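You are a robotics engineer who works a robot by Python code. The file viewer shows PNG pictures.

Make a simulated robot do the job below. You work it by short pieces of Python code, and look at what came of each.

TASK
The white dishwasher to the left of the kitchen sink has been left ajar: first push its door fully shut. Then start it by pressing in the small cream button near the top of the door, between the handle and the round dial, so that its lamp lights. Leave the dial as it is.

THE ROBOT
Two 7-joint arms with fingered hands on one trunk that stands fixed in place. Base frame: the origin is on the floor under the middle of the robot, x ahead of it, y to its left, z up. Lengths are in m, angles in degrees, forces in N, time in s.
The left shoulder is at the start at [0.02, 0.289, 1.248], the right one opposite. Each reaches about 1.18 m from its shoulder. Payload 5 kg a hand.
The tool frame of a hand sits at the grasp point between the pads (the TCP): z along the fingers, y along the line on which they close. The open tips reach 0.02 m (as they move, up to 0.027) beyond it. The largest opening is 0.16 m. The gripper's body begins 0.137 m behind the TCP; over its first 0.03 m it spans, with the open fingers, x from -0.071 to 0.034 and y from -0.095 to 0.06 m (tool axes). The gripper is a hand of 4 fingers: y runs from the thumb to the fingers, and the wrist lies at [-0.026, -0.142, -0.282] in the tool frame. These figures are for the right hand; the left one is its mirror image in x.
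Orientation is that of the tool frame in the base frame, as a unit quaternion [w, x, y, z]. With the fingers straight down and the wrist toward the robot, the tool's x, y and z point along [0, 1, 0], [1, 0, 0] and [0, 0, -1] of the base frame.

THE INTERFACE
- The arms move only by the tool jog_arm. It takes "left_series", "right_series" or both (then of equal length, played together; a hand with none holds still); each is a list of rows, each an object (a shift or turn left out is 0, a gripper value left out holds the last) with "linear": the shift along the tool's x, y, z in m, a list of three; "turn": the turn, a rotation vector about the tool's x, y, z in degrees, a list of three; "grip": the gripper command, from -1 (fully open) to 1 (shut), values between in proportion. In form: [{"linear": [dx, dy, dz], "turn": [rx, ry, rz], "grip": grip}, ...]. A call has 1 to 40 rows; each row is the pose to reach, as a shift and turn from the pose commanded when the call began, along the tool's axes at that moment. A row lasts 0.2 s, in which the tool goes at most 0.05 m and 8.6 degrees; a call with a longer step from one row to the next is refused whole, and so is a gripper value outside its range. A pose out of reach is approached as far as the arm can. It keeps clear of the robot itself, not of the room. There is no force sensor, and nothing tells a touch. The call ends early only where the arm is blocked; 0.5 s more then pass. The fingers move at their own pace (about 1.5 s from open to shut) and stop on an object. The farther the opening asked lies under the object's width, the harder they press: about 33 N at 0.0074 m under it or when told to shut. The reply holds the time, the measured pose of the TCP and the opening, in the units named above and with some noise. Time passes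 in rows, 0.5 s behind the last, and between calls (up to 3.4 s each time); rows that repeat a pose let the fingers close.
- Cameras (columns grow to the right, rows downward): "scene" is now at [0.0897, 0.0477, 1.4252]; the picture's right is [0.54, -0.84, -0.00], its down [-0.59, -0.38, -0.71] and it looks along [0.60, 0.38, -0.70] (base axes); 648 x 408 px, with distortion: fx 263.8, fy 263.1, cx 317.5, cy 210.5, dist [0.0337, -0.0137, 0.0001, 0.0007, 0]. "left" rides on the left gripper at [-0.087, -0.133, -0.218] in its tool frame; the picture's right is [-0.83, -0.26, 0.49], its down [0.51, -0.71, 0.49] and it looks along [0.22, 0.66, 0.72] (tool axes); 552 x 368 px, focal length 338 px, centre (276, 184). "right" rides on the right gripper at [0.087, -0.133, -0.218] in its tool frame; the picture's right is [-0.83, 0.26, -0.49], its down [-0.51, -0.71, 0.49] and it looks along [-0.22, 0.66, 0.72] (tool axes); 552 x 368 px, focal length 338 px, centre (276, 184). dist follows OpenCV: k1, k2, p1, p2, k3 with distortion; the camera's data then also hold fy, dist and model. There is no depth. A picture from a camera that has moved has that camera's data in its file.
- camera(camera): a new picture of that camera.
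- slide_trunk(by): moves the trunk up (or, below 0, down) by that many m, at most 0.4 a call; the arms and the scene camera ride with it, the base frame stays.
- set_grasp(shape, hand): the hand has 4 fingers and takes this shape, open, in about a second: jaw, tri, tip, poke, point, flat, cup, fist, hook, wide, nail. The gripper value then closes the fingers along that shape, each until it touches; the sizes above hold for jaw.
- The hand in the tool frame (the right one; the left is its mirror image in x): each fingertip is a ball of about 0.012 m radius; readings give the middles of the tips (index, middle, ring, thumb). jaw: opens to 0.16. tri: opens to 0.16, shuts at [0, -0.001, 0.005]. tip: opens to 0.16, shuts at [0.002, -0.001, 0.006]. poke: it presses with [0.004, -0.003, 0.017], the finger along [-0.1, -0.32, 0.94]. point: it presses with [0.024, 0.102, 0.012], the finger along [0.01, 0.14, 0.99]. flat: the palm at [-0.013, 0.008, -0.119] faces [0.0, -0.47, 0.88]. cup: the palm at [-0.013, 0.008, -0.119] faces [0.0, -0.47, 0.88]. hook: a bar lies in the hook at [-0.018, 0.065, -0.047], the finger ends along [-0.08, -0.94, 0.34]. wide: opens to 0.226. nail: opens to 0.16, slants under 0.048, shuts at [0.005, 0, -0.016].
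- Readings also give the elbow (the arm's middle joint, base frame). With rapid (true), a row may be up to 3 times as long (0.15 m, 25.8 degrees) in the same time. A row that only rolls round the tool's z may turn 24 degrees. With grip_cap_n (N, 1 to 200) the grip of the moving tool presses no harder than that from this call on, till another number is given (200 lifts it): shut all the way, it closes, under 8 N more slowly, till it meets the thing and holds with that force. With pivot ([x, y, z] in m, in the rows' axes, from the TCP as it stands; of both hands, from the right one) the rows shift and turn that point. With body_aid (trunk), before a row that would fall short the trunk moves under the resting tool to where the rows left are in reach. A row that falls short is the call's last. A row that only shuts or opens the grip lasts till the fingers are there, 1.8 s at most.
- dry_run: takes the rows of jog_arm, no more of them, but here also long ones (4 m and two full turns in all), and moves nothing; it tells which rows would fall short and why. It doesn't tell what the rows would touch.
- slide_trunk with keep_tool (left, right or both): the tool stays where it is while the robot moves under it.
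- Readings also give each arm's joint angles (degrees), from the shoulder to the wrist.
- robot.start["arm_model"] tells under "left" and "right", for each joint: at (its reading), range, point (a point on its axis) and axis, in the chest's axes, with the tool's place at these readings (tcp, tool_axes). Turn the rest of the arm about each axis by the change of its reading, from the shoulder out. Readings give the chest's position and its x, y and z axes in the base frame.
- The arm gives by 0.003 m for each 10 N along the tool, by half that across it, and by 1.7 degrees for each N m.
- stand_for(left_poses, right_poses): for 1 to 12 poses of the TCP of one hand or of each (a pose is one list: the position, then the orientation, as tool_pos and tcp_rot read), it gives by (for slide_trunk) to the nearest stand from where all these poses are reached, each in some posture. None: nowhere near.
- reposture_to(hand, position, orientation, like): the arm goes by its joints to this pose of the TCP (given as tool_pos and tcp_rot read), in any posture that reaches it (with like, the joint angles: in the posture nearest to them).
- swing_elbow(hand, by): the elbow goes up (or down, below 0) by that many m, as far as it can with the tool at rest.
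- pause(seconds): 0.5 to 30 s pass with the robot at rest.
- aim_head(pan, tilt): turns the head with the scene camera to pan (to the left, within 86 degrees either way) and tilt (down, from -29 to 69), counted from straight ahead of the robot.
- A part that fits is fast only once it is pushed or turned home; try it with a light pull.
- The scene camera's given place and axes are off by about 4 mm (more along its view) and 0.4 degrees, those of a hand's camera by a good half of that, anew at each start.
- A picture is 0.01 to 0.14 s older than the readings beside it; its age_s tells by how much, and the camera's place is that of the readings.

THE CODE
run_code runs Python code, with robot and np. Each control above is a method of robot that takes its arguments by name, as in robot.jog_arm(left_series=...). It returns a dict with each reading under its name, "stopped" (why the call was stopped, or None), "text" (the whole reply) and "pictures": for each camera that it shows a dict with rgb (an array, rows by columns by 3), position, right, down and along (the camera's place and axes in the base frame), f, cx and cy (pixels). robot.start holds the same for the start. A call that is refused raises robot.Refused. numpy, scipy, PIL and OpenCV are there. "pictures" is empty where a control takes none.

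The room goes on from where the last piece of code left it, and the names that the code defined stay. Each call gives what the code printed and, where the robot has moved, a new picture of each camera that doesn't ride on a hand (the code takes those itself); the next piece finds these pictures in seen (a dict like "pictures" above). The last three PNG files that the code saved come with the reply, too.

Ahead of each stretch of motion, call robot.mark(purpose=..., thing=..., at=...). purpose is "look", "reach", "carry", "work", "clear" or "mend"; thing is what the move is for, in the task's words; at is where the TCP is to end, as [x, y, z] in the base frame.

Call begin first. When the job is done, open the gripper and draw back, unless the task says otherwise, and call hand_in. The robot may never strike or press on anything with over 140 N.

Request:
begin()

```text
The code runs in /workdir/runs/start0.
time_s: 0.0
left_tool_pos: [0.5645, 0.5551, 0.9462]
left_tcp_rot: [0.0, 0.707, 0.707, 0.0]
left_finger_gap: 0.1596
left_shape: jaw
left_fingertips: [[-0.0116, 0.0912, 0.0051], [0.0187, 0.0913, 0.0063], [0.048, 0.0933, 0.0002], [0.0003, -0.0927, 0.0024]]
left_joint angles: [152.9, 24.9, -28.5, 120.4, -68.2, 16.9, 33.2]
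left_elbow: [0.2316, 0.4937, 1.5881]
right_tool_pos: [0.7664, -0.0177, 0.9068]
right_tcp_rot: [-0.001, 0.708, 0.707, 0.0]
right_finger_gap: 0.1597
right_shape: jaw
right_fingertips: [[0.0114, 0.0909, 0.0047], [-0.0203, 0.0916, 0.0059], [-0.0477, 0.0936, 0.0004], [-0.0002, -0.0928, 0.0033]]
right_joint angles: [121.6, 3.0, 36.6, 92.5, 77.1, 37.1, -81.1]
right_elbow: [0.4172, -0.2905, 1.459]
trunk travel left (down, up): [-0.25, 0.44]
chest position: [0.0087, 0.0018, 1.2517]
chest axes: [[1.0, -0.0002, -0.0067], [0.0002, 1.0, -0.0022], [0.0067, 0.0022, 1.0]]
head pan, tilt: [32.5, 44.2]
at 0 s; pictures: scene
```

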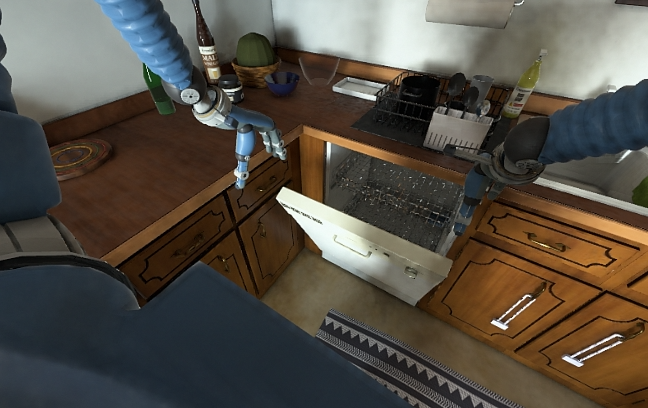

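```python
from PIL import Image
import json
print({k:v for k,v in robot.start.items() if k not in('pictures','text')})
def info(p): return {k:(np.round(v,4).tolist() if isinstance(v,(np.ndarray,list)) else v) for k,v in p.items() if k!='rgb'}
P={}
for c in ['scene','left','right']:
    r=robot.camera(camera=c); p=r['pictures'][c]; P[c]=p; print(c,info(p))
    im=Image.fromarray(p['rgb'])
    if c=='scene': im=im.crop((240,100,500,330)).resize((1300,1150),Image.BICUBIC)
    else: im=im.resize((1104,736),Image.BICUBIC)
    im.save(c+'.png')
```

```text
{'stopped': None, 'time_s': 0.0, 'left_tool_pos': [0.5645, 0.5551, 0.9462], 'left_tcp_rot': [0.0, 0.707, 0.707, 0.0], 'left_finger_gap': 0.1596, 'left_shape': 'jaw', 'left_fingertips': [[-0.0116, 0.0912, 0.0051], [0.0187, 0.0913, 0.0063], [0.048, 0.0933, 0.0002], [0.0003, -0.0927, 0.0024]], 'left_joint angles': [152.9, 24.9, -28.5, 120.4, -68.2, 16.9, 33.2], 'left_elbow': [0.2316, 0.4937, 1.5881], 'right_tool_pos': [0.7664, -0.0177, 0.9068], 'right_tcp_rot': [-0.001, 0.708, 0.707, 0.0], 'right_finger_gap': 0.1597, 'right_shape': 'jaw', 'right_fingertips': [[0.0114, 0.0909, 0.0047], [-0.0203, 0.0916, 0.0059], [-0.0477, 0.0936, 0.0004], [-0.0002, -0.0928, 0.0033]], 'right_joint angles': [121.6, 3.0, 36.6, 92.5, 77.1, 37.1, -81.1], 'right_elbow': [0.4172, -0.2905, 1.459], 'trunk travel left (down, up)': [-0.25, 0.44], 'chest position': [0.0087, 0.0018, 1.2517], 'chest axes': [[1.0, -0.0002, -0.0067], [0.0002, 1.0, -0.0022], [0.0067, 0.0022, 1.0]], 'head pan, tilt': [32.5, 44.2], 'arm_model': {'left': {'at': [152.93, 24.92, -28.5, 120.37, -68.21, 16.85, 33.19], 'range': [[-66.0, 170.0], [-23.0, 147.0], [-147.0, 147.0], [2.0, 144.0], [-164.0, 164.0], [-115.0, 115.0], [-172.0, 172.0]], 'point': [[0.0116, 0.2055, -0.0026], [0.0116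, 0.2863, -0.0025], [0.0662, 0.3426, 0.1064], [0.2178, 0.489, 0.3405], [0.2941, 0.5306, 0.2352], [0.4047, 0.5761, -0.0188], [0.4383, 0.5763, -0.0623]], 'axis': [[0.0, -1.0, -0.0022], [-0.8935, -0.001, 0.449], [-0.4072, -0.4196, -0.8113], [-0.5927, 0.7972, -0.1148], [-0.3938, -0.1624, 0.9048], [-0.4325, -0.8358, -0.3382], [-0.612, -0.0034, 0.7908]], 'slides': [False, False, False, False, False, False, False], 'tcp': [0.5507, 0.5509, -0.299], 'tool_axes': [[-0.0005, 1.0, 0.0038], [0.9999, 0.0005, 0.0128], [0.0128, 0.0039, -0.9999]]}, 'right': {'at': [121.59, 3.0, 36.56, 92.54, 77.07, 37.08, -81.09], 'range': [[-66.0, 170.0], [-23.0, 147.0], [-147.0, 147.0], [2.0, 144.0], [-164.0, 164.0], [-115.0, 115.0], [-172.0, 172.0]], 'point': [[0.0116, -0.211, -0.0036], [0.0116, -0.2918, -0.0037], [0.1253, -0.299, 0.0672], [0.4061, -0.2951, 0.2097], [0.4908, -0.2171, 0.1363], [0.6069, -0.0492, -0.0563], [0.6406, -0.049, -0.0998]], 'axis': [[0.0, -1.0, -0.0022], [0.5295, 0.0019, -0.8483], [0.8471, -0.0536, 0.5287], [-0.2797, 0.8009, 0.5294], [0.4139, 0.5981, -0.6863], [-0.7818, -0.1527, -0.6046], [0.6114, 0.0029, -0.7913]], 'slides': [False, False, False, False, False, False, False], 'tcp': [0.7528, -0.0217, -0.3364], 'tool_axes': [[-0.0001, 1.0, 0.0036], [0.9999, 0.0, 0.012], [0.012, 0.0036, -0.9999]]}}}
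scene {'position': [0.0897, 0.0477, 1.4252], 'right': [0.5375, -0.8433, -0.0018], 'down': [-0.5923, -0.3761, -0.7125], 'along': [0.6002, 0.384, -0.7017], 'f': 263.8, 'cx': 317.5, 'cy': 210.5, 'fy': 263.1, 'dist': [0.0337, -0.0137, 0.0001, 0.0007, 0.0], 'model': 'radial', 'age_s': 0.028}
left {'position': [0.43, 0.4683, 1.1643], 'right': [-0.2586, -0.8348, -0.486], 'down': [-0.7095, 0.5056, -0.4909], 'along': [0.6555, 0.2179, -0.723], 'f': 337.6, 'cx': 276.0, 'cy': 184.0, 'age_s': 0.025}
right {'position': [0.6332, 0.07, 1.127], 'right': [0.2595, -0.8337, 0.4875], 'down': [-0.7091, -0.5071, -0.4899], 'along': [0.6556, -0.2186, -0.7228], 'f': 337.6, 'cx': 276.0, 'cy': 184.0, 'age_s': 0.032}
at 0 s; pictures: scene.png, left.png, right.png
```

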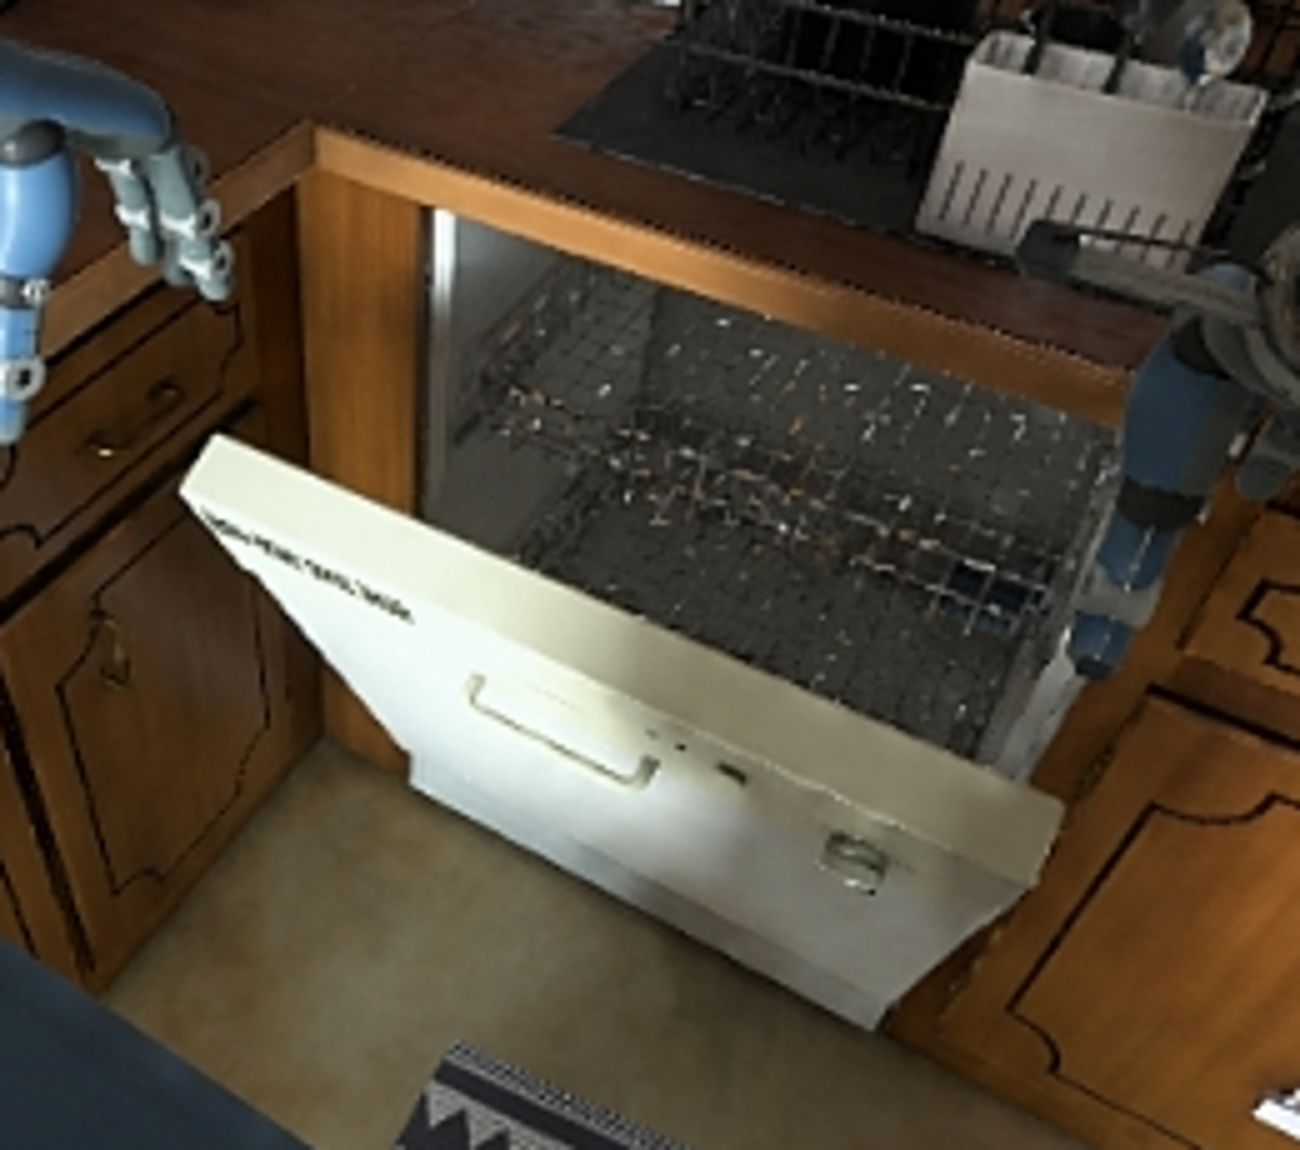

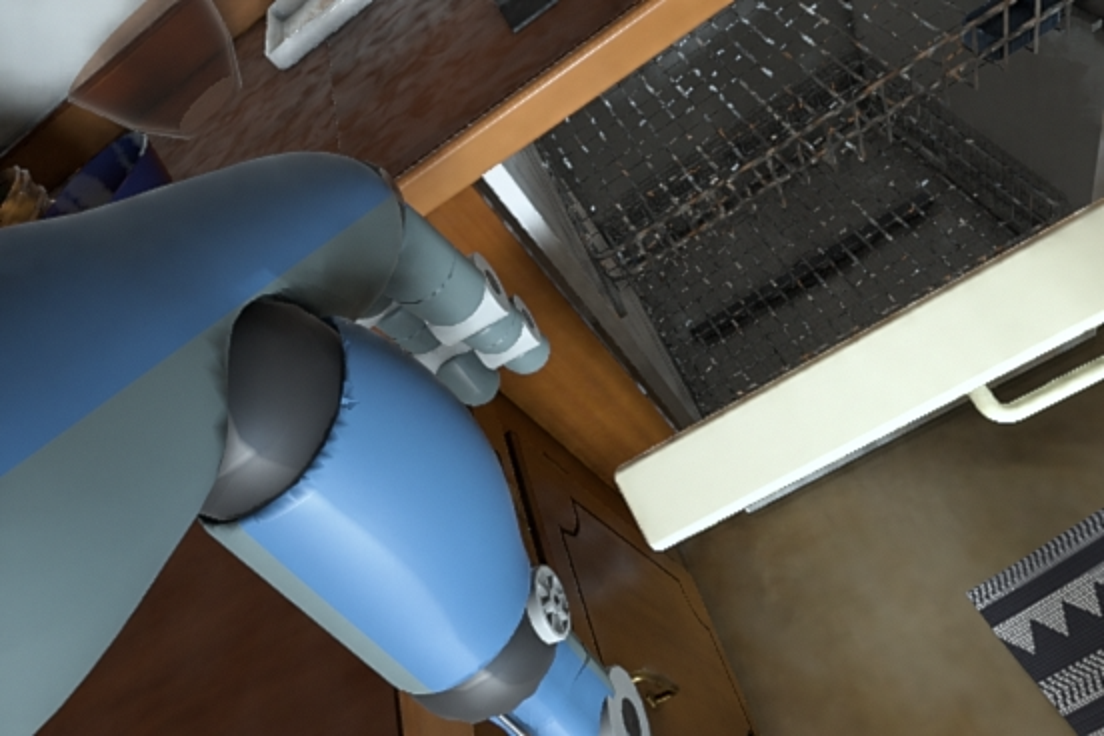

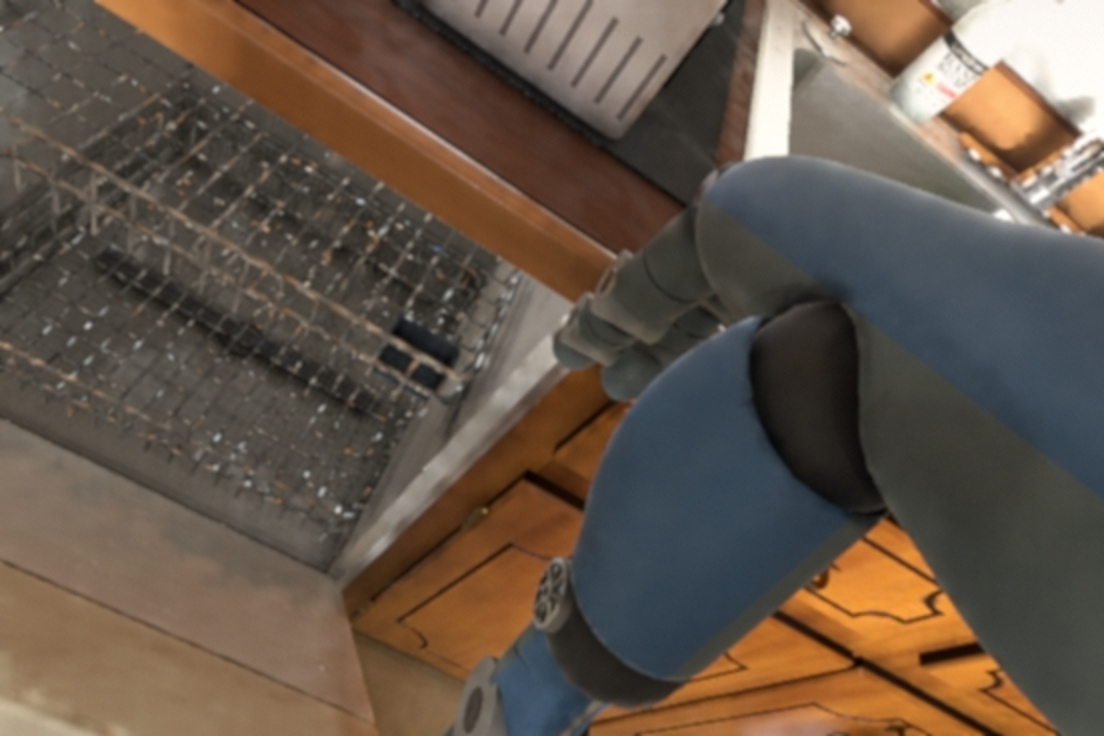

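```python
import cv2
from scipy.spatial.transform import Rotation as Rot
np.set_printoptions(precision=4,suppress=True)
def ray(p,u,v):
    K=np.array([[p['f'],0,p['cx']],[0,p.get('fy',p['f']),p['cy']],[0,0,1]])
    d=np.array(p.get('dist',[0]*5),float)
    x,y=cv2.undistortPoints(np.array([[[u,v]]],float),K,d)[0,0]
    r=x*np.array(p['right'])+y*np.array(p['down'])+np.array(p['along'])
    return np.array(p['position']),r/np.linalg.norm(r)
def proj(p,X):
    K=np.array([[p['f'],0,p['cx']],[0,p.get('fy',p['f']),p['cy']],[0,0,1]])
    d=np.array(p.get('dist',[0]*5),float)
    R=np.array([p['right'],p['down'],p['along']])
    Xc=(np.atleast_2d(X)-np.array(p['position']))@R.T
    return cv2.projectPoints(Xc,np.zeros(3),np.zeros(3),K,d)[0][:,0]
def tri(*rays):
    A=np.zeros((3,3));b=np.zeros(3)
    for o,d in rays:
        M=np.eye(3)-np.outer(d,d);A+=M;b+=M@o
    X=np.linalg.solve(A,b)
    return X,[round(float(np.linalg.norm(np.cross(X-o,d))),4) for o,d in rays]
def onp(r,ax,val):
    o,d=r; return o+d*(val-o[ax])/d[ax]
S=lambda u,v: ray(P['scene'],240+(u+.5)/5-.5,100+(v+.5)/5-.5)
L=lambda u,v: ray(P['left'],(u+.5)/2-.5,(v+.5)/2-.5)
Rr=lambda u,v: ray(P['right'],(u+.5)/2-.5,(v+.5)/2-.5)
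print('door TL front',tri(S(180,490),L(657,549)))
print('door TL back',tri(S(218,434),L(616,470)))
print('handle L base',tri(S(478,680),L(978,392)))
print('handle L corner',tri(S(473,703),L(1005,415)))
print('opening TL',tri(S(435,208),L(484,175)))
print('counter corner',tri(S(316,124),L(396,180)))
for n,q in dict(floorcorner=(325,737),dwBL=(412,787),dwBR=(872,1030),dwBL2=(412,755),f2=(1080,1145),f3=(105,995)).items(): print(n,onp(S(*q),2,0))
```

```text
door TL front (array([0.602 , 0.5562, 0.7942]), [0.0026, 0.0026])
door TL back (array([0.6524, 0.5582, 0.8103]), [0.0019, 0.0019])
handle L base (array([0.6505, 0.3317, 0.6769]), [0.0025, 0.0025])
handle L corner (array([0.6315, 0.3264, 0.6716]), [0.0043, 0.0043])
opening TL (array([0.9719, 0.5649, 0.8384]), [0.0004, 0.0004])
counter corner (array([0.8349, 0.5886, 0.9607]), [0.0057, 0.0057])
floorcorner [0.9654 0.712  0.    ]
dwBL [0.9591 0.57   0.    ]
dwBR [ 0.957  -0.0365  0.    ]
dwBL2 [1.0029 0.5972 0.    ]
f2 [ 0.9511 -0.2573  0.    ]
f3 [0.526  0.7154 0.    ]
at 0 s; pictures: none, as the robot has not moved
```

```python
def lineYintersect(r1,r2):
    # line along y: intersect in x-z
    (o1,d1),(o2,d2)=r1,r2
    A=np.array([[d1[0],-d2[0]],[d1[2],-d2[2]]]);t=np.linalg.solve(A,(o2-o1)[[0,2]])
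    return o1+d1*t[0],o2+d2*t[1]
print('counter top edge',lineYintersect(S(700,245),L(520,97)),lineYintersect(S(1000,335),Rr(420,130)))
print('counter bottom edge',lineYintersect(S(700,293),L(600,97)),lineYintersect(S(1000,392),Rr(400,185)))
print('door TR front',onp(S(1033,886),2,0.794),'back',onp(S(1063,803),2,0.810))
# door plane
a=np.radians(23); n=np.array([-np.cos(a),0,-np.sin(a)]); p0=np.array([0.602,0.556,0.794])
def onplane(r,p0,n):
    o,d=r; return o+d*((p0-o)@n)/(d@n)
for k,q in dict(hL=(478,680),hR=(652,765),btn=(733,772),lamp=(681,746),l2=(652,733),dial=(855,855),text0=(205,515),text1=(412,617),bl=(412,755),panelL=(245,572),panelR=(985,935),br=(885,1005)).items(): print(k,onplane(S(*q),p0,n))
im=Image.fromarray(P['scene']['rgb']).crop((320,215,460,315)).resize((1400,1000),Image.LANCZOS);im.save('a.png')
Image.fromarray(P['scene']['rgb']).resize((1620,1020),Image.LANCZOS).save('b.png')
```

```text
counter top edge (array([0.9791, 0.3299, 0.875 ]), array([0.9791, 0.4999, 0.875 ])) (array([0.9121, 0.0992, 0.9165]), array([0.9121, 0.1105, 0.9165]))
counter bottom edge (array([1.0252, 0.3368, 0.8032]), array([1.0252, 0.4398, 0.8032])) (array([0.934 , 0.087 , 0.8605]), array([0.934 , 0.111 , 0.8605]))
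door TR front [ 0.6002 -0.0364  0.794 ] back [ 0.6499 -0.0353  0.81  ]
hL [0.6496 0.3293 0.6818]
hR [0.6521 0.1915 0.6759]
btn [0.623  0.1334 0.7444]
lamp [0.6215 0.1684 0.7481]
l2 [0.6219 0.1884 0.7471]
dial [0.6459 0.0501 0.6905]
text0 [0.6116 0.5412 0.7713]
text1 [0.6177 0.3673 0.757 ]
bl [0.8137 0.4833 0.2953]
panelL [0.6524 0.5449 0.6752]
panelR [ 0.663  -0.0386  0.6503]
br [ 0.8279 -0.0235  0.2618]
at 0 s; pictures: a.png, b.png
```

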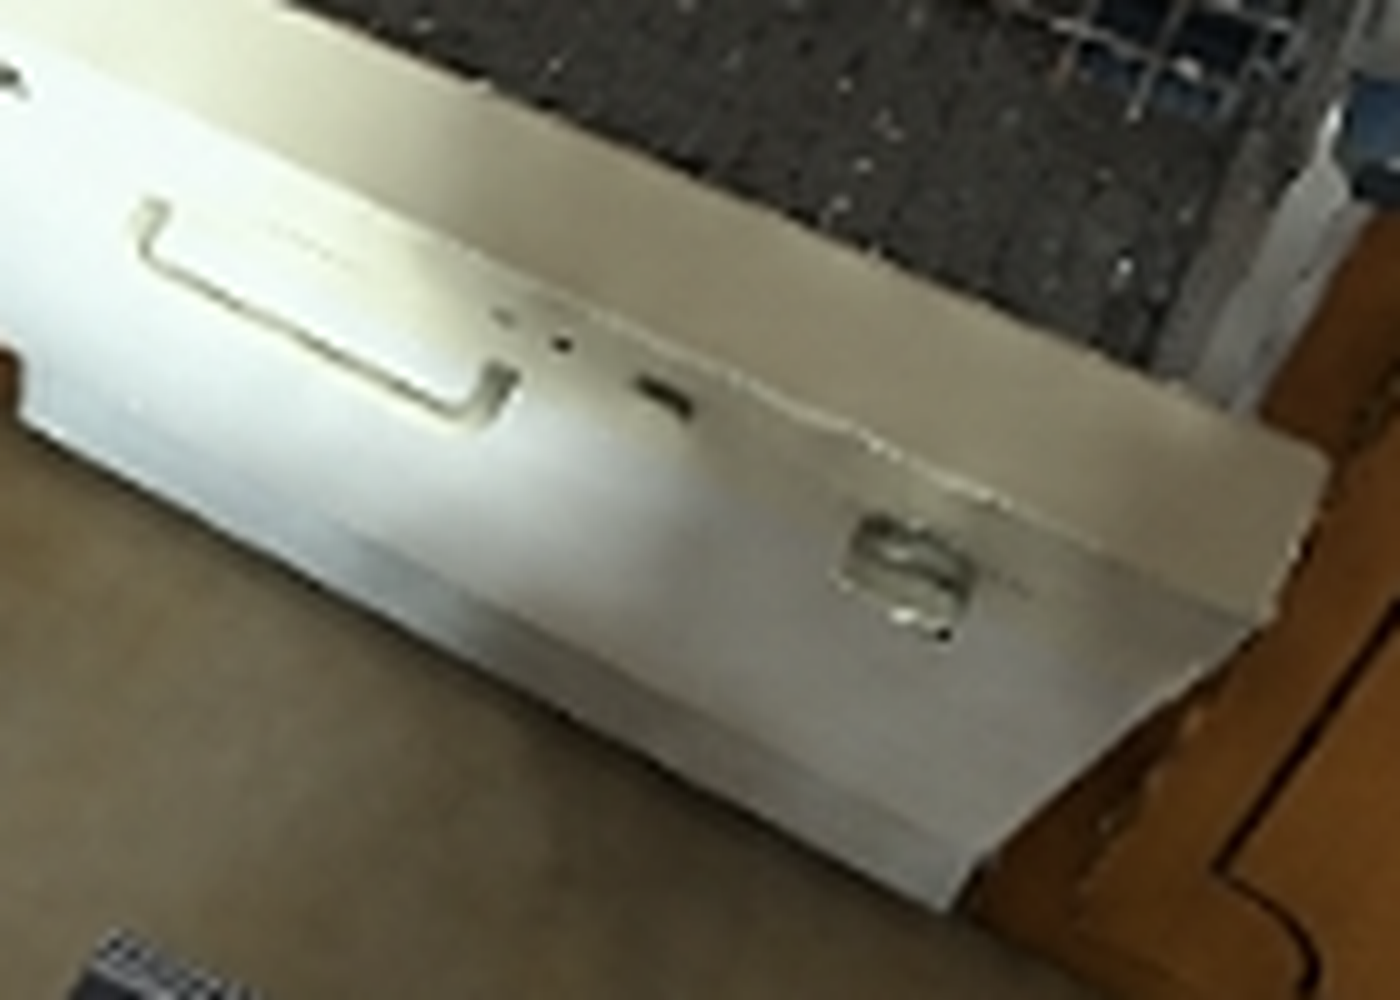

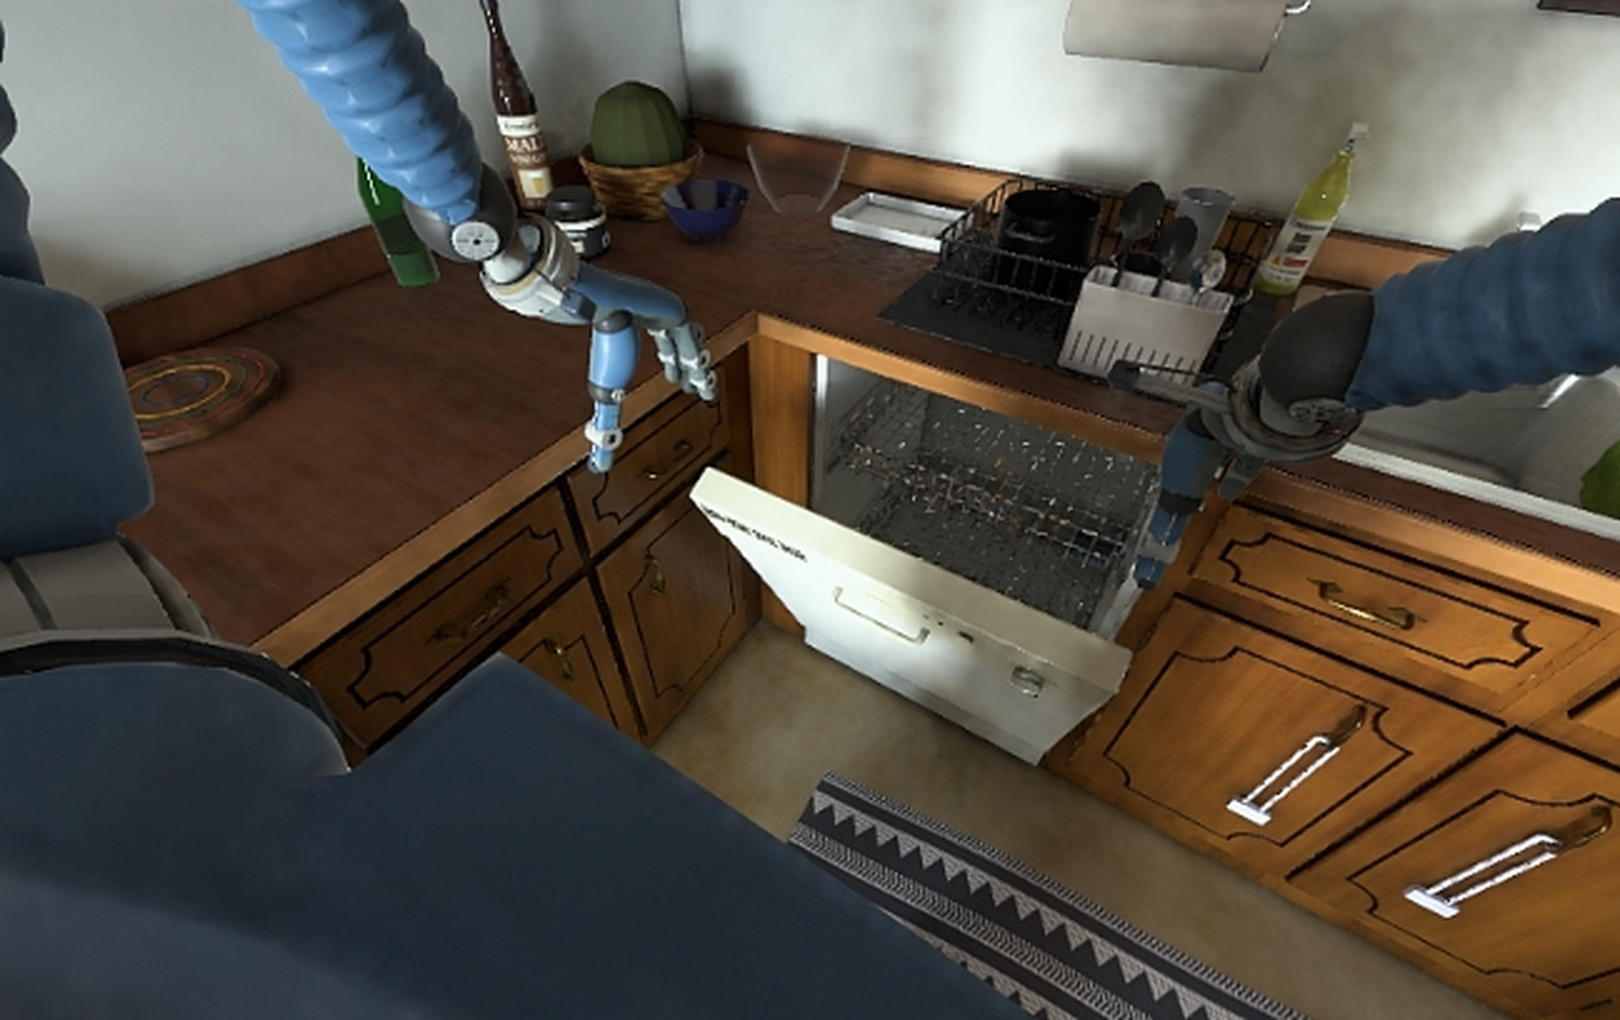

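```python
for q in [(180,490),(210,527),(243,570),(255,575),(300,630),(350,685),(412,755),(412,787),(218,434)]: print(q,onp(S(*q),1,0.557))
print('frame')
for q in [(435,208),(455,215),(428,350),(422,510),(445,290)]: print(q,onp(S(*q),1,0.563))
print('counter corner', [onp(S(316,124),2,z) for z in (0.9,0.91,0.92,0.93)],[onp(S(316,166),2,z) for z in (0.86,0.87,0.88,0.89)])
# mat corner, tray corner
print('mat corner',tri(S(553,133),L(515,33)))
print('caddy', tri(S(1190,265),Rr(617,138)))
print(proj(P['left'],[[0.959,0.57,0],[0.959,0.3,0]])*2)
Image.fromarray(P['scene']['rgb']).crop((265,115,365,275)).resize((800,1280),Image.LANCZOS).save('a.png')
Image.fromarray(P['left']['rgb']).crop((290,130,552,300)).resize((1310,850),Image.LANCZOS).save('b.png')
```

```text
(180, 490) [0.6062 0.557  0.7922]
(210, 527) [0.632 0.557 0.735]
(243, 570) [0.6639 0.557  0.6612]
(255, 575) [0.6781 0.557  0.6432]
(300, 630) [0.7326 0.557  0.5241]
(350, 685) [0.8091 0.557  0.3677]
(412, 755) [0.9362 0.557  0.1042]
(412, 787) [0.9375 0.557  0.0354]
(218, 434) [0.6535 0.557  0.8115]
frame
(435, 208) [0.9689 0.563  0.841 ]
(455, 215) [1.0043 0.563  0.8169]
(428, 350) [0.9627 0.563  0.6962]
(422, 510) [0.958  0.563  0.4964]
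(445, 290) [0.9909 0.563  0.7463]
counter corner [array([0.9443, 0.6673, 0.9   ]), array([0.928 , 0.6555, 0.91  ]), array([0.9118, 0.6437, 0.92  ]), array([0.8955, 0.6319, 0.93  ])] [array([0.9457, 0.6703, 0.86  ]), array([0.9305, 0.6593, 0.87  ]), array([0.9154, 0.6482, 0.88  ]), array([0.9002, 0.6372, 0.89  ])]
mat corner (array([1.0069, 0.4764, 0.9128]), [0.0034, 0.0034])
caddy (array([1.0128, 0.016 , 0.9309]), [0.0121, 0.0121])
[[743.9296 506.1113]
 [885.854  433.1456]]
at 0 s; pictures: a.png, b.png
```

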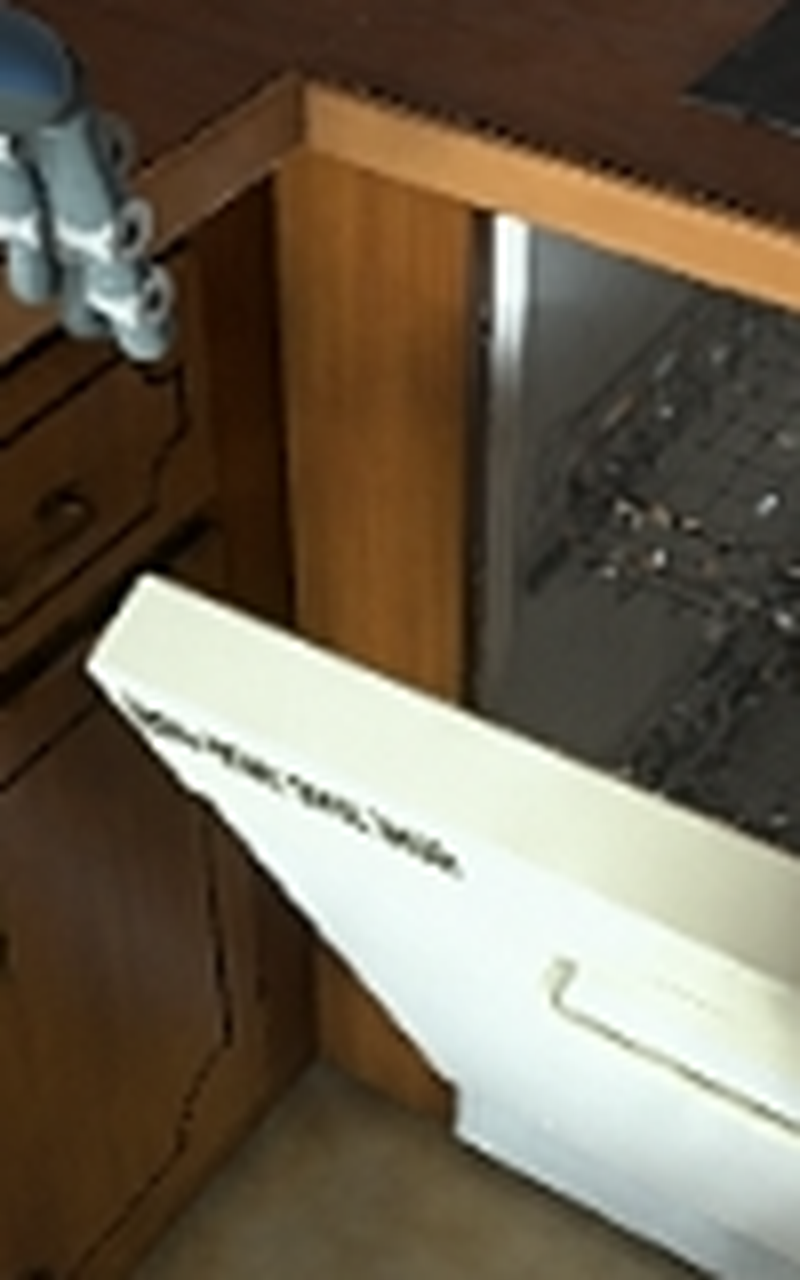

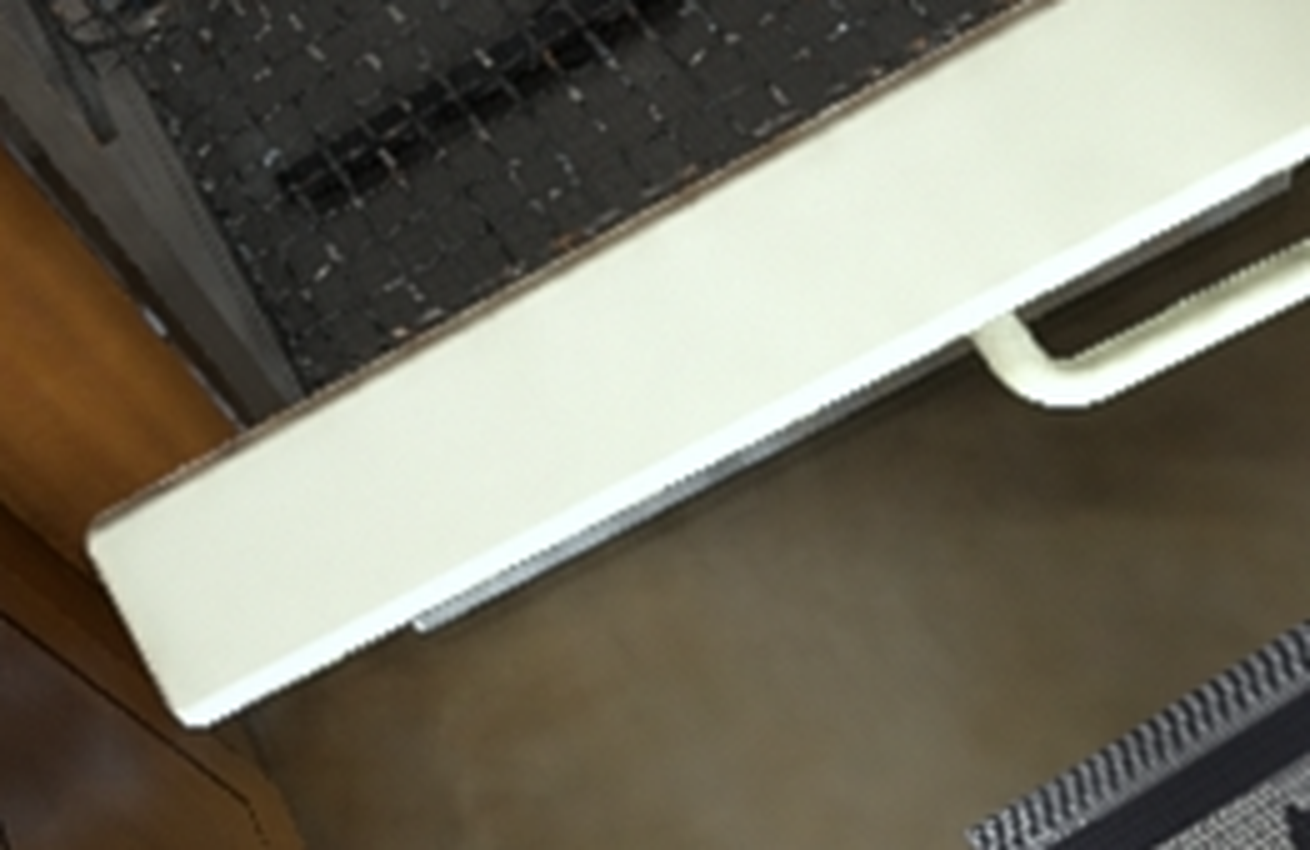

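```python
robot.mark(purpose='reach',thing='dishwasher door',at=[0.57,0.37,0.73])
r=robot.set_grasp(shape='poke',hand='left'); print(r['text'])
for c in ['scene','left']:
    p=robot.camera(camera=c)['pictures'][c]
    im=Image.fromarray(p['rgb'])
    if c=='scene': im=im.crop((160,60,320,220)).resize((960,960),Image.BICUBIC)
    else: im=im.resize((1104,736),Image.BICUBIC)
    im.save(c+'.png')
```

```text
time_s: 1.6
left_tool_pos: [0.5634, 0.556, 0.9469]
left_tcp_rot: [-0.002, 0.707, 0.707, -0.001]
left_finger_gap: 0.0
left_shape: poke
left_fingertips: [[-0.004, 0.0065, 0.0065], [0.0163, -0.0052, -0.0671], [0.0447, -0.0112, -0.0816], [-0.018, -0.0013, -0.0602]]
left_joint angles: [153.2, 25.0, -28.4, 120.3, -68.6, 16.4, 33.4]
left_elbow: [0.2262, 0.4954, 1.5919]
right_tool_pos: [0.7644, -0.0182, 0.9081]
right_tcp_rot: [-0.001, 0.708, 0.707, -0.002]
right_finger_gap: 0.1597
right_shape: jaw
right_fingertips: [[0.0114, 0.0909, 0.0047], [-0.0203, 0.0916, 0.0059], [-0.0477, 0.0936, 0.0004], [-0.0002, -0.0928, 0.0033]]
right_joint angles: [121.7, 3.0, 36.6, 92.5, 77.3, 37.1, -81.3]
right_elbow: [0.4164, -0.2905, 1.4579]
trunk travel left (down, up): [-0.25, 0.44]
chest position: [0.0083, 0.0017, 1.2517]
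chest axes: [[1.0, 0.0, -0.0066], [-0.0001, 1.0, -0.0021], [0.0066, 0.0021, 1.0]]
head pan, tilt: [32.5, 44.2]
at 2 s; pictures: scene, scene.png, left.png
```

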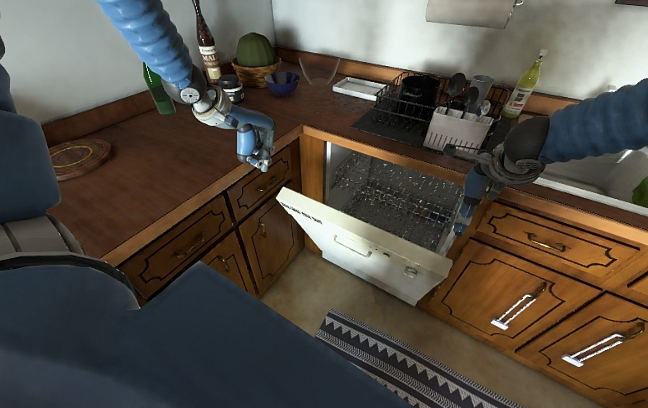

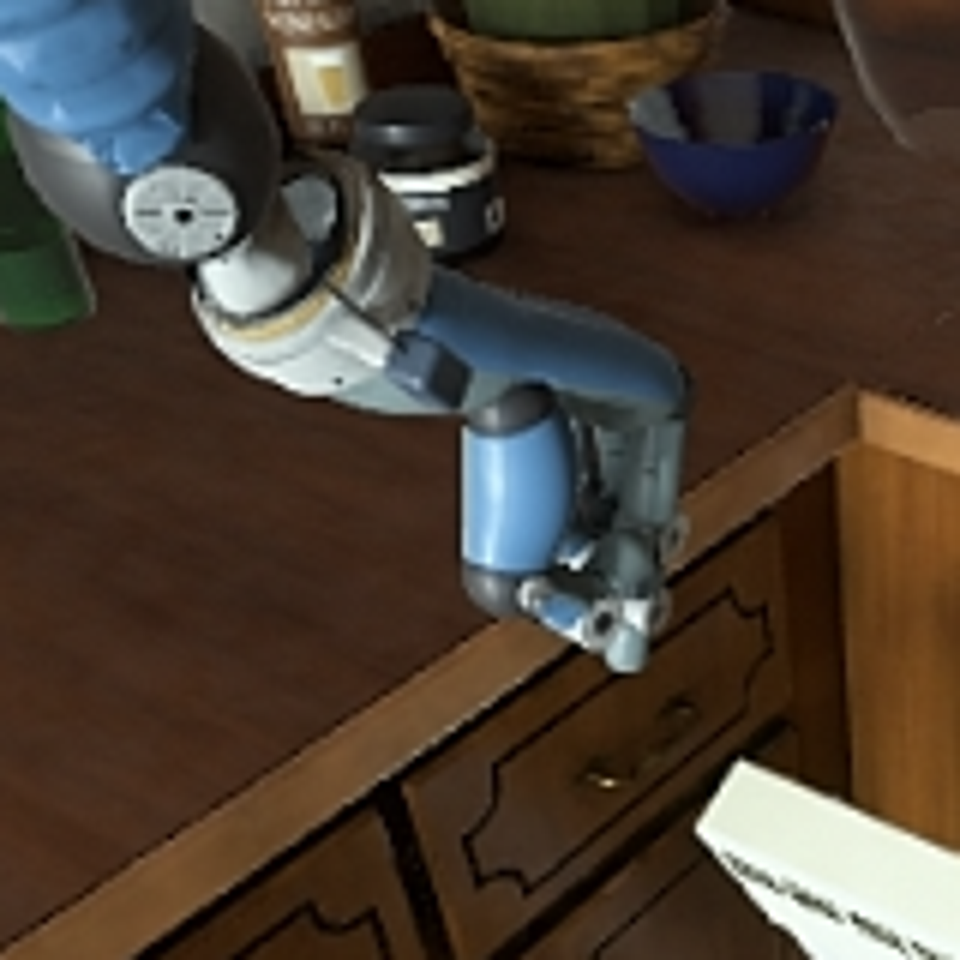

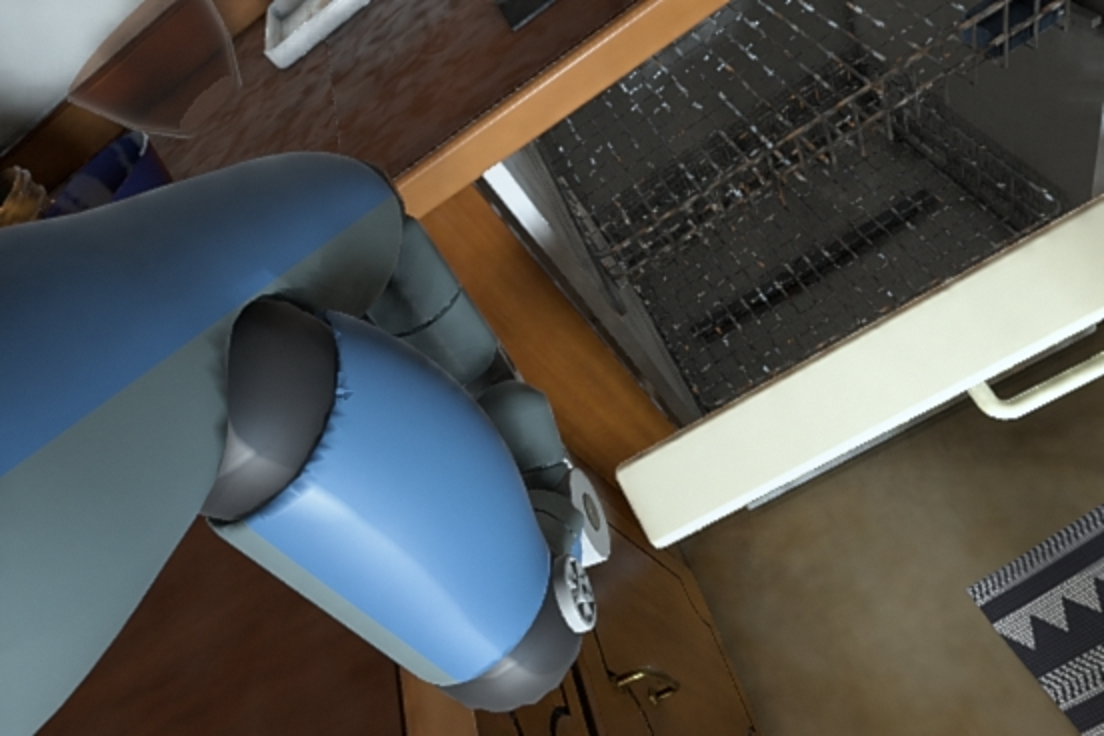

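```python
from scipy.spatial.transform import Slerp
def q2R(q): return Rot.from_quat([q[1],q[2],q[3],q[0]])
def R2q(R): x,y,z,w=R.as_quat(); return [w,x,y,z]
R0=Rot.from_matrix(np.array([[0,1,0],[1,0,0],[0,0,-1]]).T)
def ori(th,yaw=0): return Rot.from_euler('z',yaw,degrees=True)*Rot.from_euler('y',-th,degrees=True)*R0
cmd=[np.array([0.5640,0.5555,0.9465]),R0]
def rows(poses,base=None):
    p0,Ra=base or cmd
    return [dict(linear=Ra.inv().apply(p-p0).tolist(),turn=np.degrees((Ra.inv()*R).as_rotvec()).tolist()) for p,R in poses]
def bez(pts,t):
    pts=[np.array(p,float) for p in pts]
    while len(pts)>1: pts=[a*(1-t)+b*t for a,b in zip(pts,pts[1:])]
    return pts[0]
def ease(n,a=0.25):
    t=(np.arange(n)+.5)/n; v=np.minimum(1,np.minimum(t/a,(1-t)/a)+0.15); return np.cumsum(v)/v.sum()
TH=78
pre=np.array([0.565,0.375,0.735])
sl=Slerp([0,1],Rot.concatenate([R0,ori(TH)]))
path1=[(bez([cmd[0],[0.54,0.42,0.93],[0.50,0.375,0.76],pre],t),sl(t)) for t in ease(14)]
for p,R in path1: print(p, 'wrist',p+R.apply([0.026,-0.142,-0.282]),'knuckle',p+R.apply([0.02,0.067,-0.03]))
push=[(np.array([x,0.375,z]),ori(TH)) for x,z in [(0.62,0.735),(0.7,0.765),(0.8,0.79),(0.92,0.8)]]+[(np.array([0.87,0.133,0.8]),ori(TH)),(np.array([0.92,0.133,0.8]),ori(TH))]
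r=robot.dry_run(left_series=rows(path1+push)); print(r)
```

```text
[0.5621 0.5453 0.9449] wrist [0.4104 0.5713 1.2218] knuckle [0.628  0.5653 0.9773]
[0.5583 0.5262 0.9402] wrist [0.388  0.5522 1.206 ] knuckle [0.6219 0.5462 0.977 ]
[0.5524 0.5001 0.9295] wrist [0.3558 0.5261 1.1765] knuckle [0.6119 0.5201 0.9726]
[0.5457 0.4734 0.9126] wrist [0.3212 0.4994 1.1345] knuckle [0.5997 0.4934 0.9624]
[0.5396 0.4503 0.8919] wrist [0.2904 0.4763 1.0857] knuckle [0.5873 0.4703 0.9477]
[0.5346 0.4308 0.8686] wrist [0.2642 0.4568 1.0315] knuckle [0.5753 0.4508 0.9297]
[0.5311 0.4144 0.8439] wrist [0.2433 0.4404 0.9737] knuckle [0.5643 0.4344 0.9094]
[0.5297 0.4012 0.8191] wrist [0.2285 0.4272 0.9139] knuckle [0.5549 0.4212 0.888 ]
[0.5307 0.3909 0.7952] wrist [0.2205 0.4169 0.8537] knuckle [0.5476 0.4109 0.8667]
[0.5348 0.3833 0.7736] wrist [0.2198 0.4093 0.7949] knuckle [0.5431 0.4033 0.8465]
[0.5423 0.3782 0.7553] wrist [0.227  0.4042 0.7392] knuckle [0.5419 0.3982 0.8287]
[0.552  0.3758 0.7431] wrist [0.2399 0.4018 0.6948] knuckle [0.544  0.3958 0.8161]
[0.5602 0.3751 0.7372] wrist [0.2523 0.4011 0.6676] knuckle [0.5473 0.3951 0.8095]
[0.565 0.375 0.735] wrist [0.2596 0.401  0.6547] knuckle [0.5496 0.395  0.8068]
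{'stopped': None, 'text': 'every row is in reach\nleft fingertips at the last pose, as now bent (base frame): [[0.926, 0.128, 0.804], [0.852, 0.148, 0.808], [0.835, 0.177, 0.806], [0.859, 0.115, 0.811]]', 'every row is in reach': '', 'left fingertips at the last pose, as now bent (base frame)': [[0.926, 0.128, 0.804], [0.852, 0.148, 0.808], [0.835, 0.177, 0.806], [0.859, 0.115, 0.811]], 'pictures': {}}
at 2 s; pictures: scene
```

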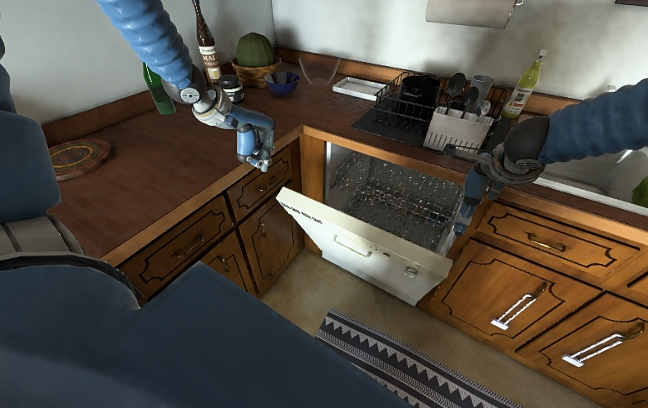

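```python
Sh=np.array([0.02,0.289,1.248])
def clear(p,R):
    W=p+R.apply([0.026,-0.142,-0.282]); d=np.linalg.norm(W-Sh); u=(W-Sh)/d
    l1,l2=0.449,0.414; a=(l1**2-l2**2+d*d)/(2*d); h=np.sqrt(max(l1**2-a*a,0))
    e1=np.cross(u,[0,1,0]);e1/=np.linalg.norm(e1);e2=np.cross(u,e1); best=9
    for f in np.linspace(0,2*np.pi,73):
        E=Sh+a*u+h*(np.cos(f)*e1+np.sin(f)*e2)
        for t in np.linspace(0,1,9):
            X=E*(1-t)+W*t; best=min(best,np.hypot(max(0.65-X[1],0),max(X[2]-0.91,0)))
    return best
for y,yaw in [(0.375,0),(0.36,8),(0.35,10),(0.29,0)]:
    pre=np.array([0.575,y,0.735]); sl=Slerp([0,1],Rot.concatenate([R0,ori(TH,yaw)]))
    path=[(bez([cmd[0],[0.55,y+0.04,0.93],[0.52,y,0.76],pre],t),sl(t)) for t in ease(14)]
    print(y,yaw,np.round([clear(*q) for q in path],3))
```

```text
0.375 0 [0.053 0.05  0.048 0.049 0.055 0.063 0.07  0.072 0.067 0.059 0.05  0.046
 0.046 0.047]
0.36 8 [0.053 0.05  0.047 0.047 0.052 0.059 0.065 0.064 0.059 0.053 0.046 0.047
 0.052 0.056]
0.35 10 [0.053 0.05  0.047 0.046 0.051 0.058 0.061 0.061 0.056 0.049 0.046 0.049
 0.057 0.063]
0.29 0 [0.054 0.051 0.046 0.046 0.052 0.053 0.057 0.056 0.052 0.048 0.046 0.051
 0.059 0.065]
at 2 s; pictures: none, as the robot has not moved
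```

```python
def go(poses,**k):
    global cmd
    r=robot.jog_arm(left_series=rows(poses),**k)
    if r['stopped'] is None: cmd=[np.array(poses[-1][0]),poses[-1][1]]
    print('stopped',r['stopped']); print('\n'.join(l for l in r['text'].split('\n') if not l.startswith(('right_f','right_s','right_j','right_e','chest a','head'))))
    print('cmd',poses[-1][0],np.round(R2q(poses[-1][1]),3))
    return r
def shots(cams=('scene','left','right')):
    return {c:robot.camera(camera=c)['pictures'][c] for c in cams}
def save(p,name,box=None,s=2):
    im=Image.fromarray(p['rgb'])
    if box: im=im.crop(box)
    im.resize((int(im.width*s),int(im.height*s)),Image.BICUBIC).save(name)
pre=np.array([0.545,0.355,0.765]); sl=Slerp([0,1],Rot.concatenate([R0,ori(68,6)]))
path1=[(bez([cmd[0],[0.55,0.42,0.93],[0.53,0.36,0.82],pre],t),sl(t)) for t in ease(12)]
print(robot.dry_run(left_series=rows(path1))['text'])
robot.mark(purpose='reach',thing='dishwasher door',at=pre.tolist())
r=go(path1)
P1=shots(); save(P1['left'],'left.png')
```

```text
every row is in reach
left fingertips at the last pose, as now bent (base frame): [[0.552, 0.35, 0.767], [0.478, 0.363, 0.784], [0.458, 0.39, 0.785], [0.489, 0.331, 0.786]]
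stopped None
time_s: 5.0
left_tool_pos: [0.5439, 0.3548, 0.7654]
left_tcp_rot: [0.374, 0.555, 0.616, 0.415]
left_finger_gap: 0.0
left_shape: poke
left_fingertips: [[-0.0064, 0.0013, 0.0049], [0.0165, -0.0062, -0.0729], [0.0452, -0.0113, -0.0869], [-0.0115, -0.0048, -0.0658]]
left_joint angles: [58.8, 47.0, 40.4, 109.6, -62.4, 115.8, -45.4]
left_elbow: [0.2832, 0.602, 1.0592]
right_tool_pos: [0.7648, -0.018, 0.9077]
right_tcp_rot: [-0.001, 0.708, 0.707, -0.002]
left joints allow a turn about the tool's z of: [190.0, -240.0]
trunk travel left (down, up): [-0.25, 0.44]
chest position: [0.0076, 0.002, 1.253]
cmd [0.545 0.355 0.765] [0.374 0.555 0.616 0.416]
at 5 s; pictures: scene, left.png
```

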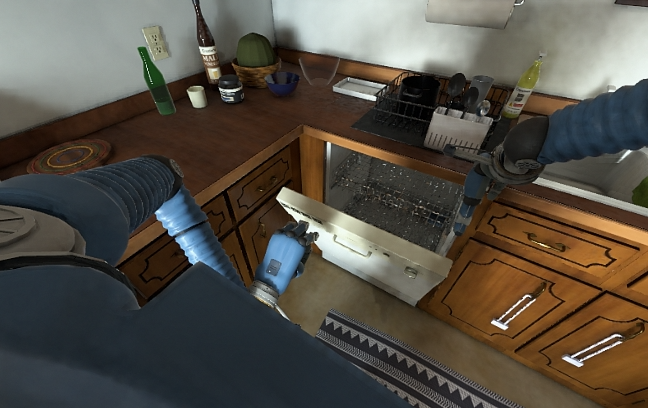

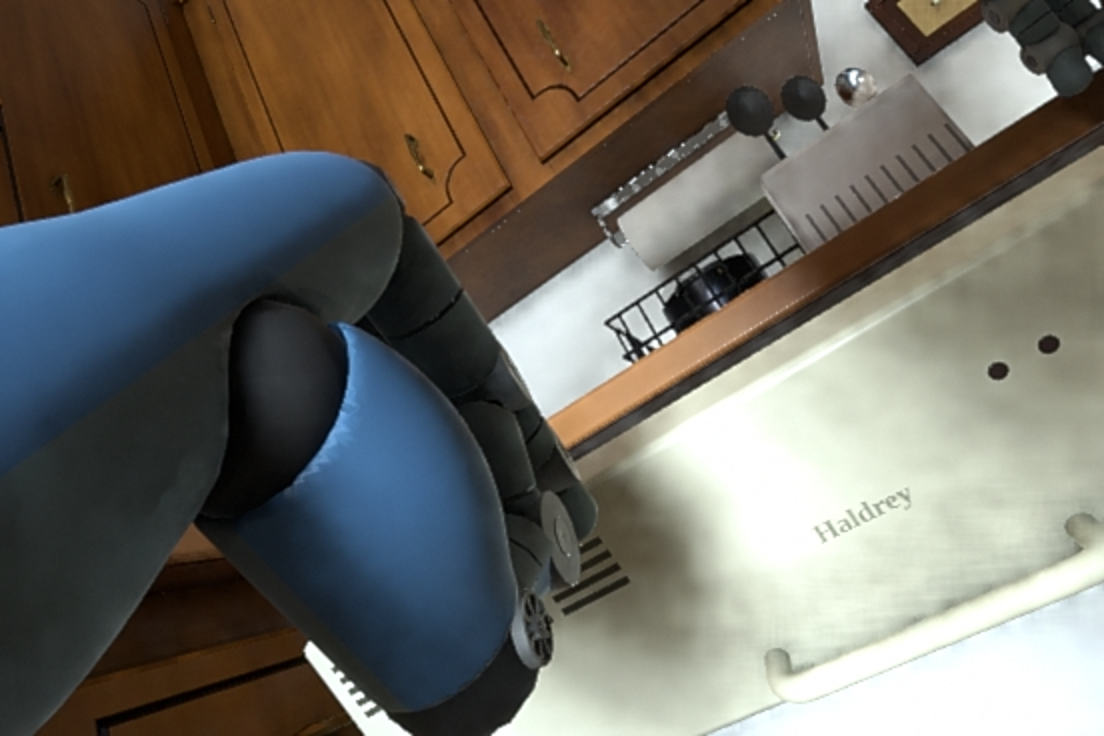

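```python
L1=lambda u,v: ray(P1['left'],(u+.5)/2-.5,(v+.5)/2-.5)
Sa=lambda u,v: ray(P['scene'],320+(u+.5)/10-.5,215+(v+.5)/10-.5)
print('lamp1',tri(Sa(503,317),L1(998,371)))
print('lamp2',tri(Sa(562,344),L1(1048,344)))
print('hL',tri(Sa(152,208),L1(778,660),L(978,392)))
print('hR',tri(Sa(503,375),L1(1080,525)))
print('vent end',tri(S(412,617),L1(615,560)))
print('counter top',lineYintersect(S(700,245),L1(700,318)),lineYintersect(Rr(420,130),L1(700,318)))
print('counter bot',lineYintersect(S(700,293),L1(700,367)),lineYintersect(L(600,97),L1(700,367)))
print('door top', lineYintersect(L(850,452),L1(800,340)))
print('tip proj',proj(P1['left'],cmd[0]+cmd[1].apply([-0.0064,0.0013,0.0049]))*2)
print('R finger',tri(L1(1070,75),Rr(578,345)))
```

```text
lamp1 (array([0.6277, 0.1876, 0.7377]), [0.003, 0.003])
lamp2 (array([0.6275, 0.1673, 0.7379]), [0.0028, 0.0028])
hL (array([0.654 , 0.332 , 0.6698]), [0.0048, 0.0026, 0.003])
hR (array([0.6581, 0.1921, 0.6692]), [0.0021, 0.0021])
vent end (array([0.6299, 0.3742, 0.7417]), [0.0004, 0.0004])
counter top (array([0.9144, 0.3094, 0.915 ]), array([0.9144, 0.3055, 0.915 ])) (array([0.9142, 0.1108, 0.9149]), array([0.9142, 0.3054, 0.9149]))
counter bot (array([0.9163, 0.3032, 0.8756]), array([0.9163, 0.3288, 0.8756])) (array([0.9089, 0.4454, 0.8737]), array([0.9089, 0.3277, 0.8737]))
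door top (array([0.6028, 0.435 , 0.7843]), array([0.6028, 0.2423, 0.7843]))
tip proj [[568.1993 502.4982]]
R finger (array([ 0.8586, -0.0064,  0.9023]), [0.0005, 0.0005])
at 5 s; pictures: none, as the robot has not moved
```

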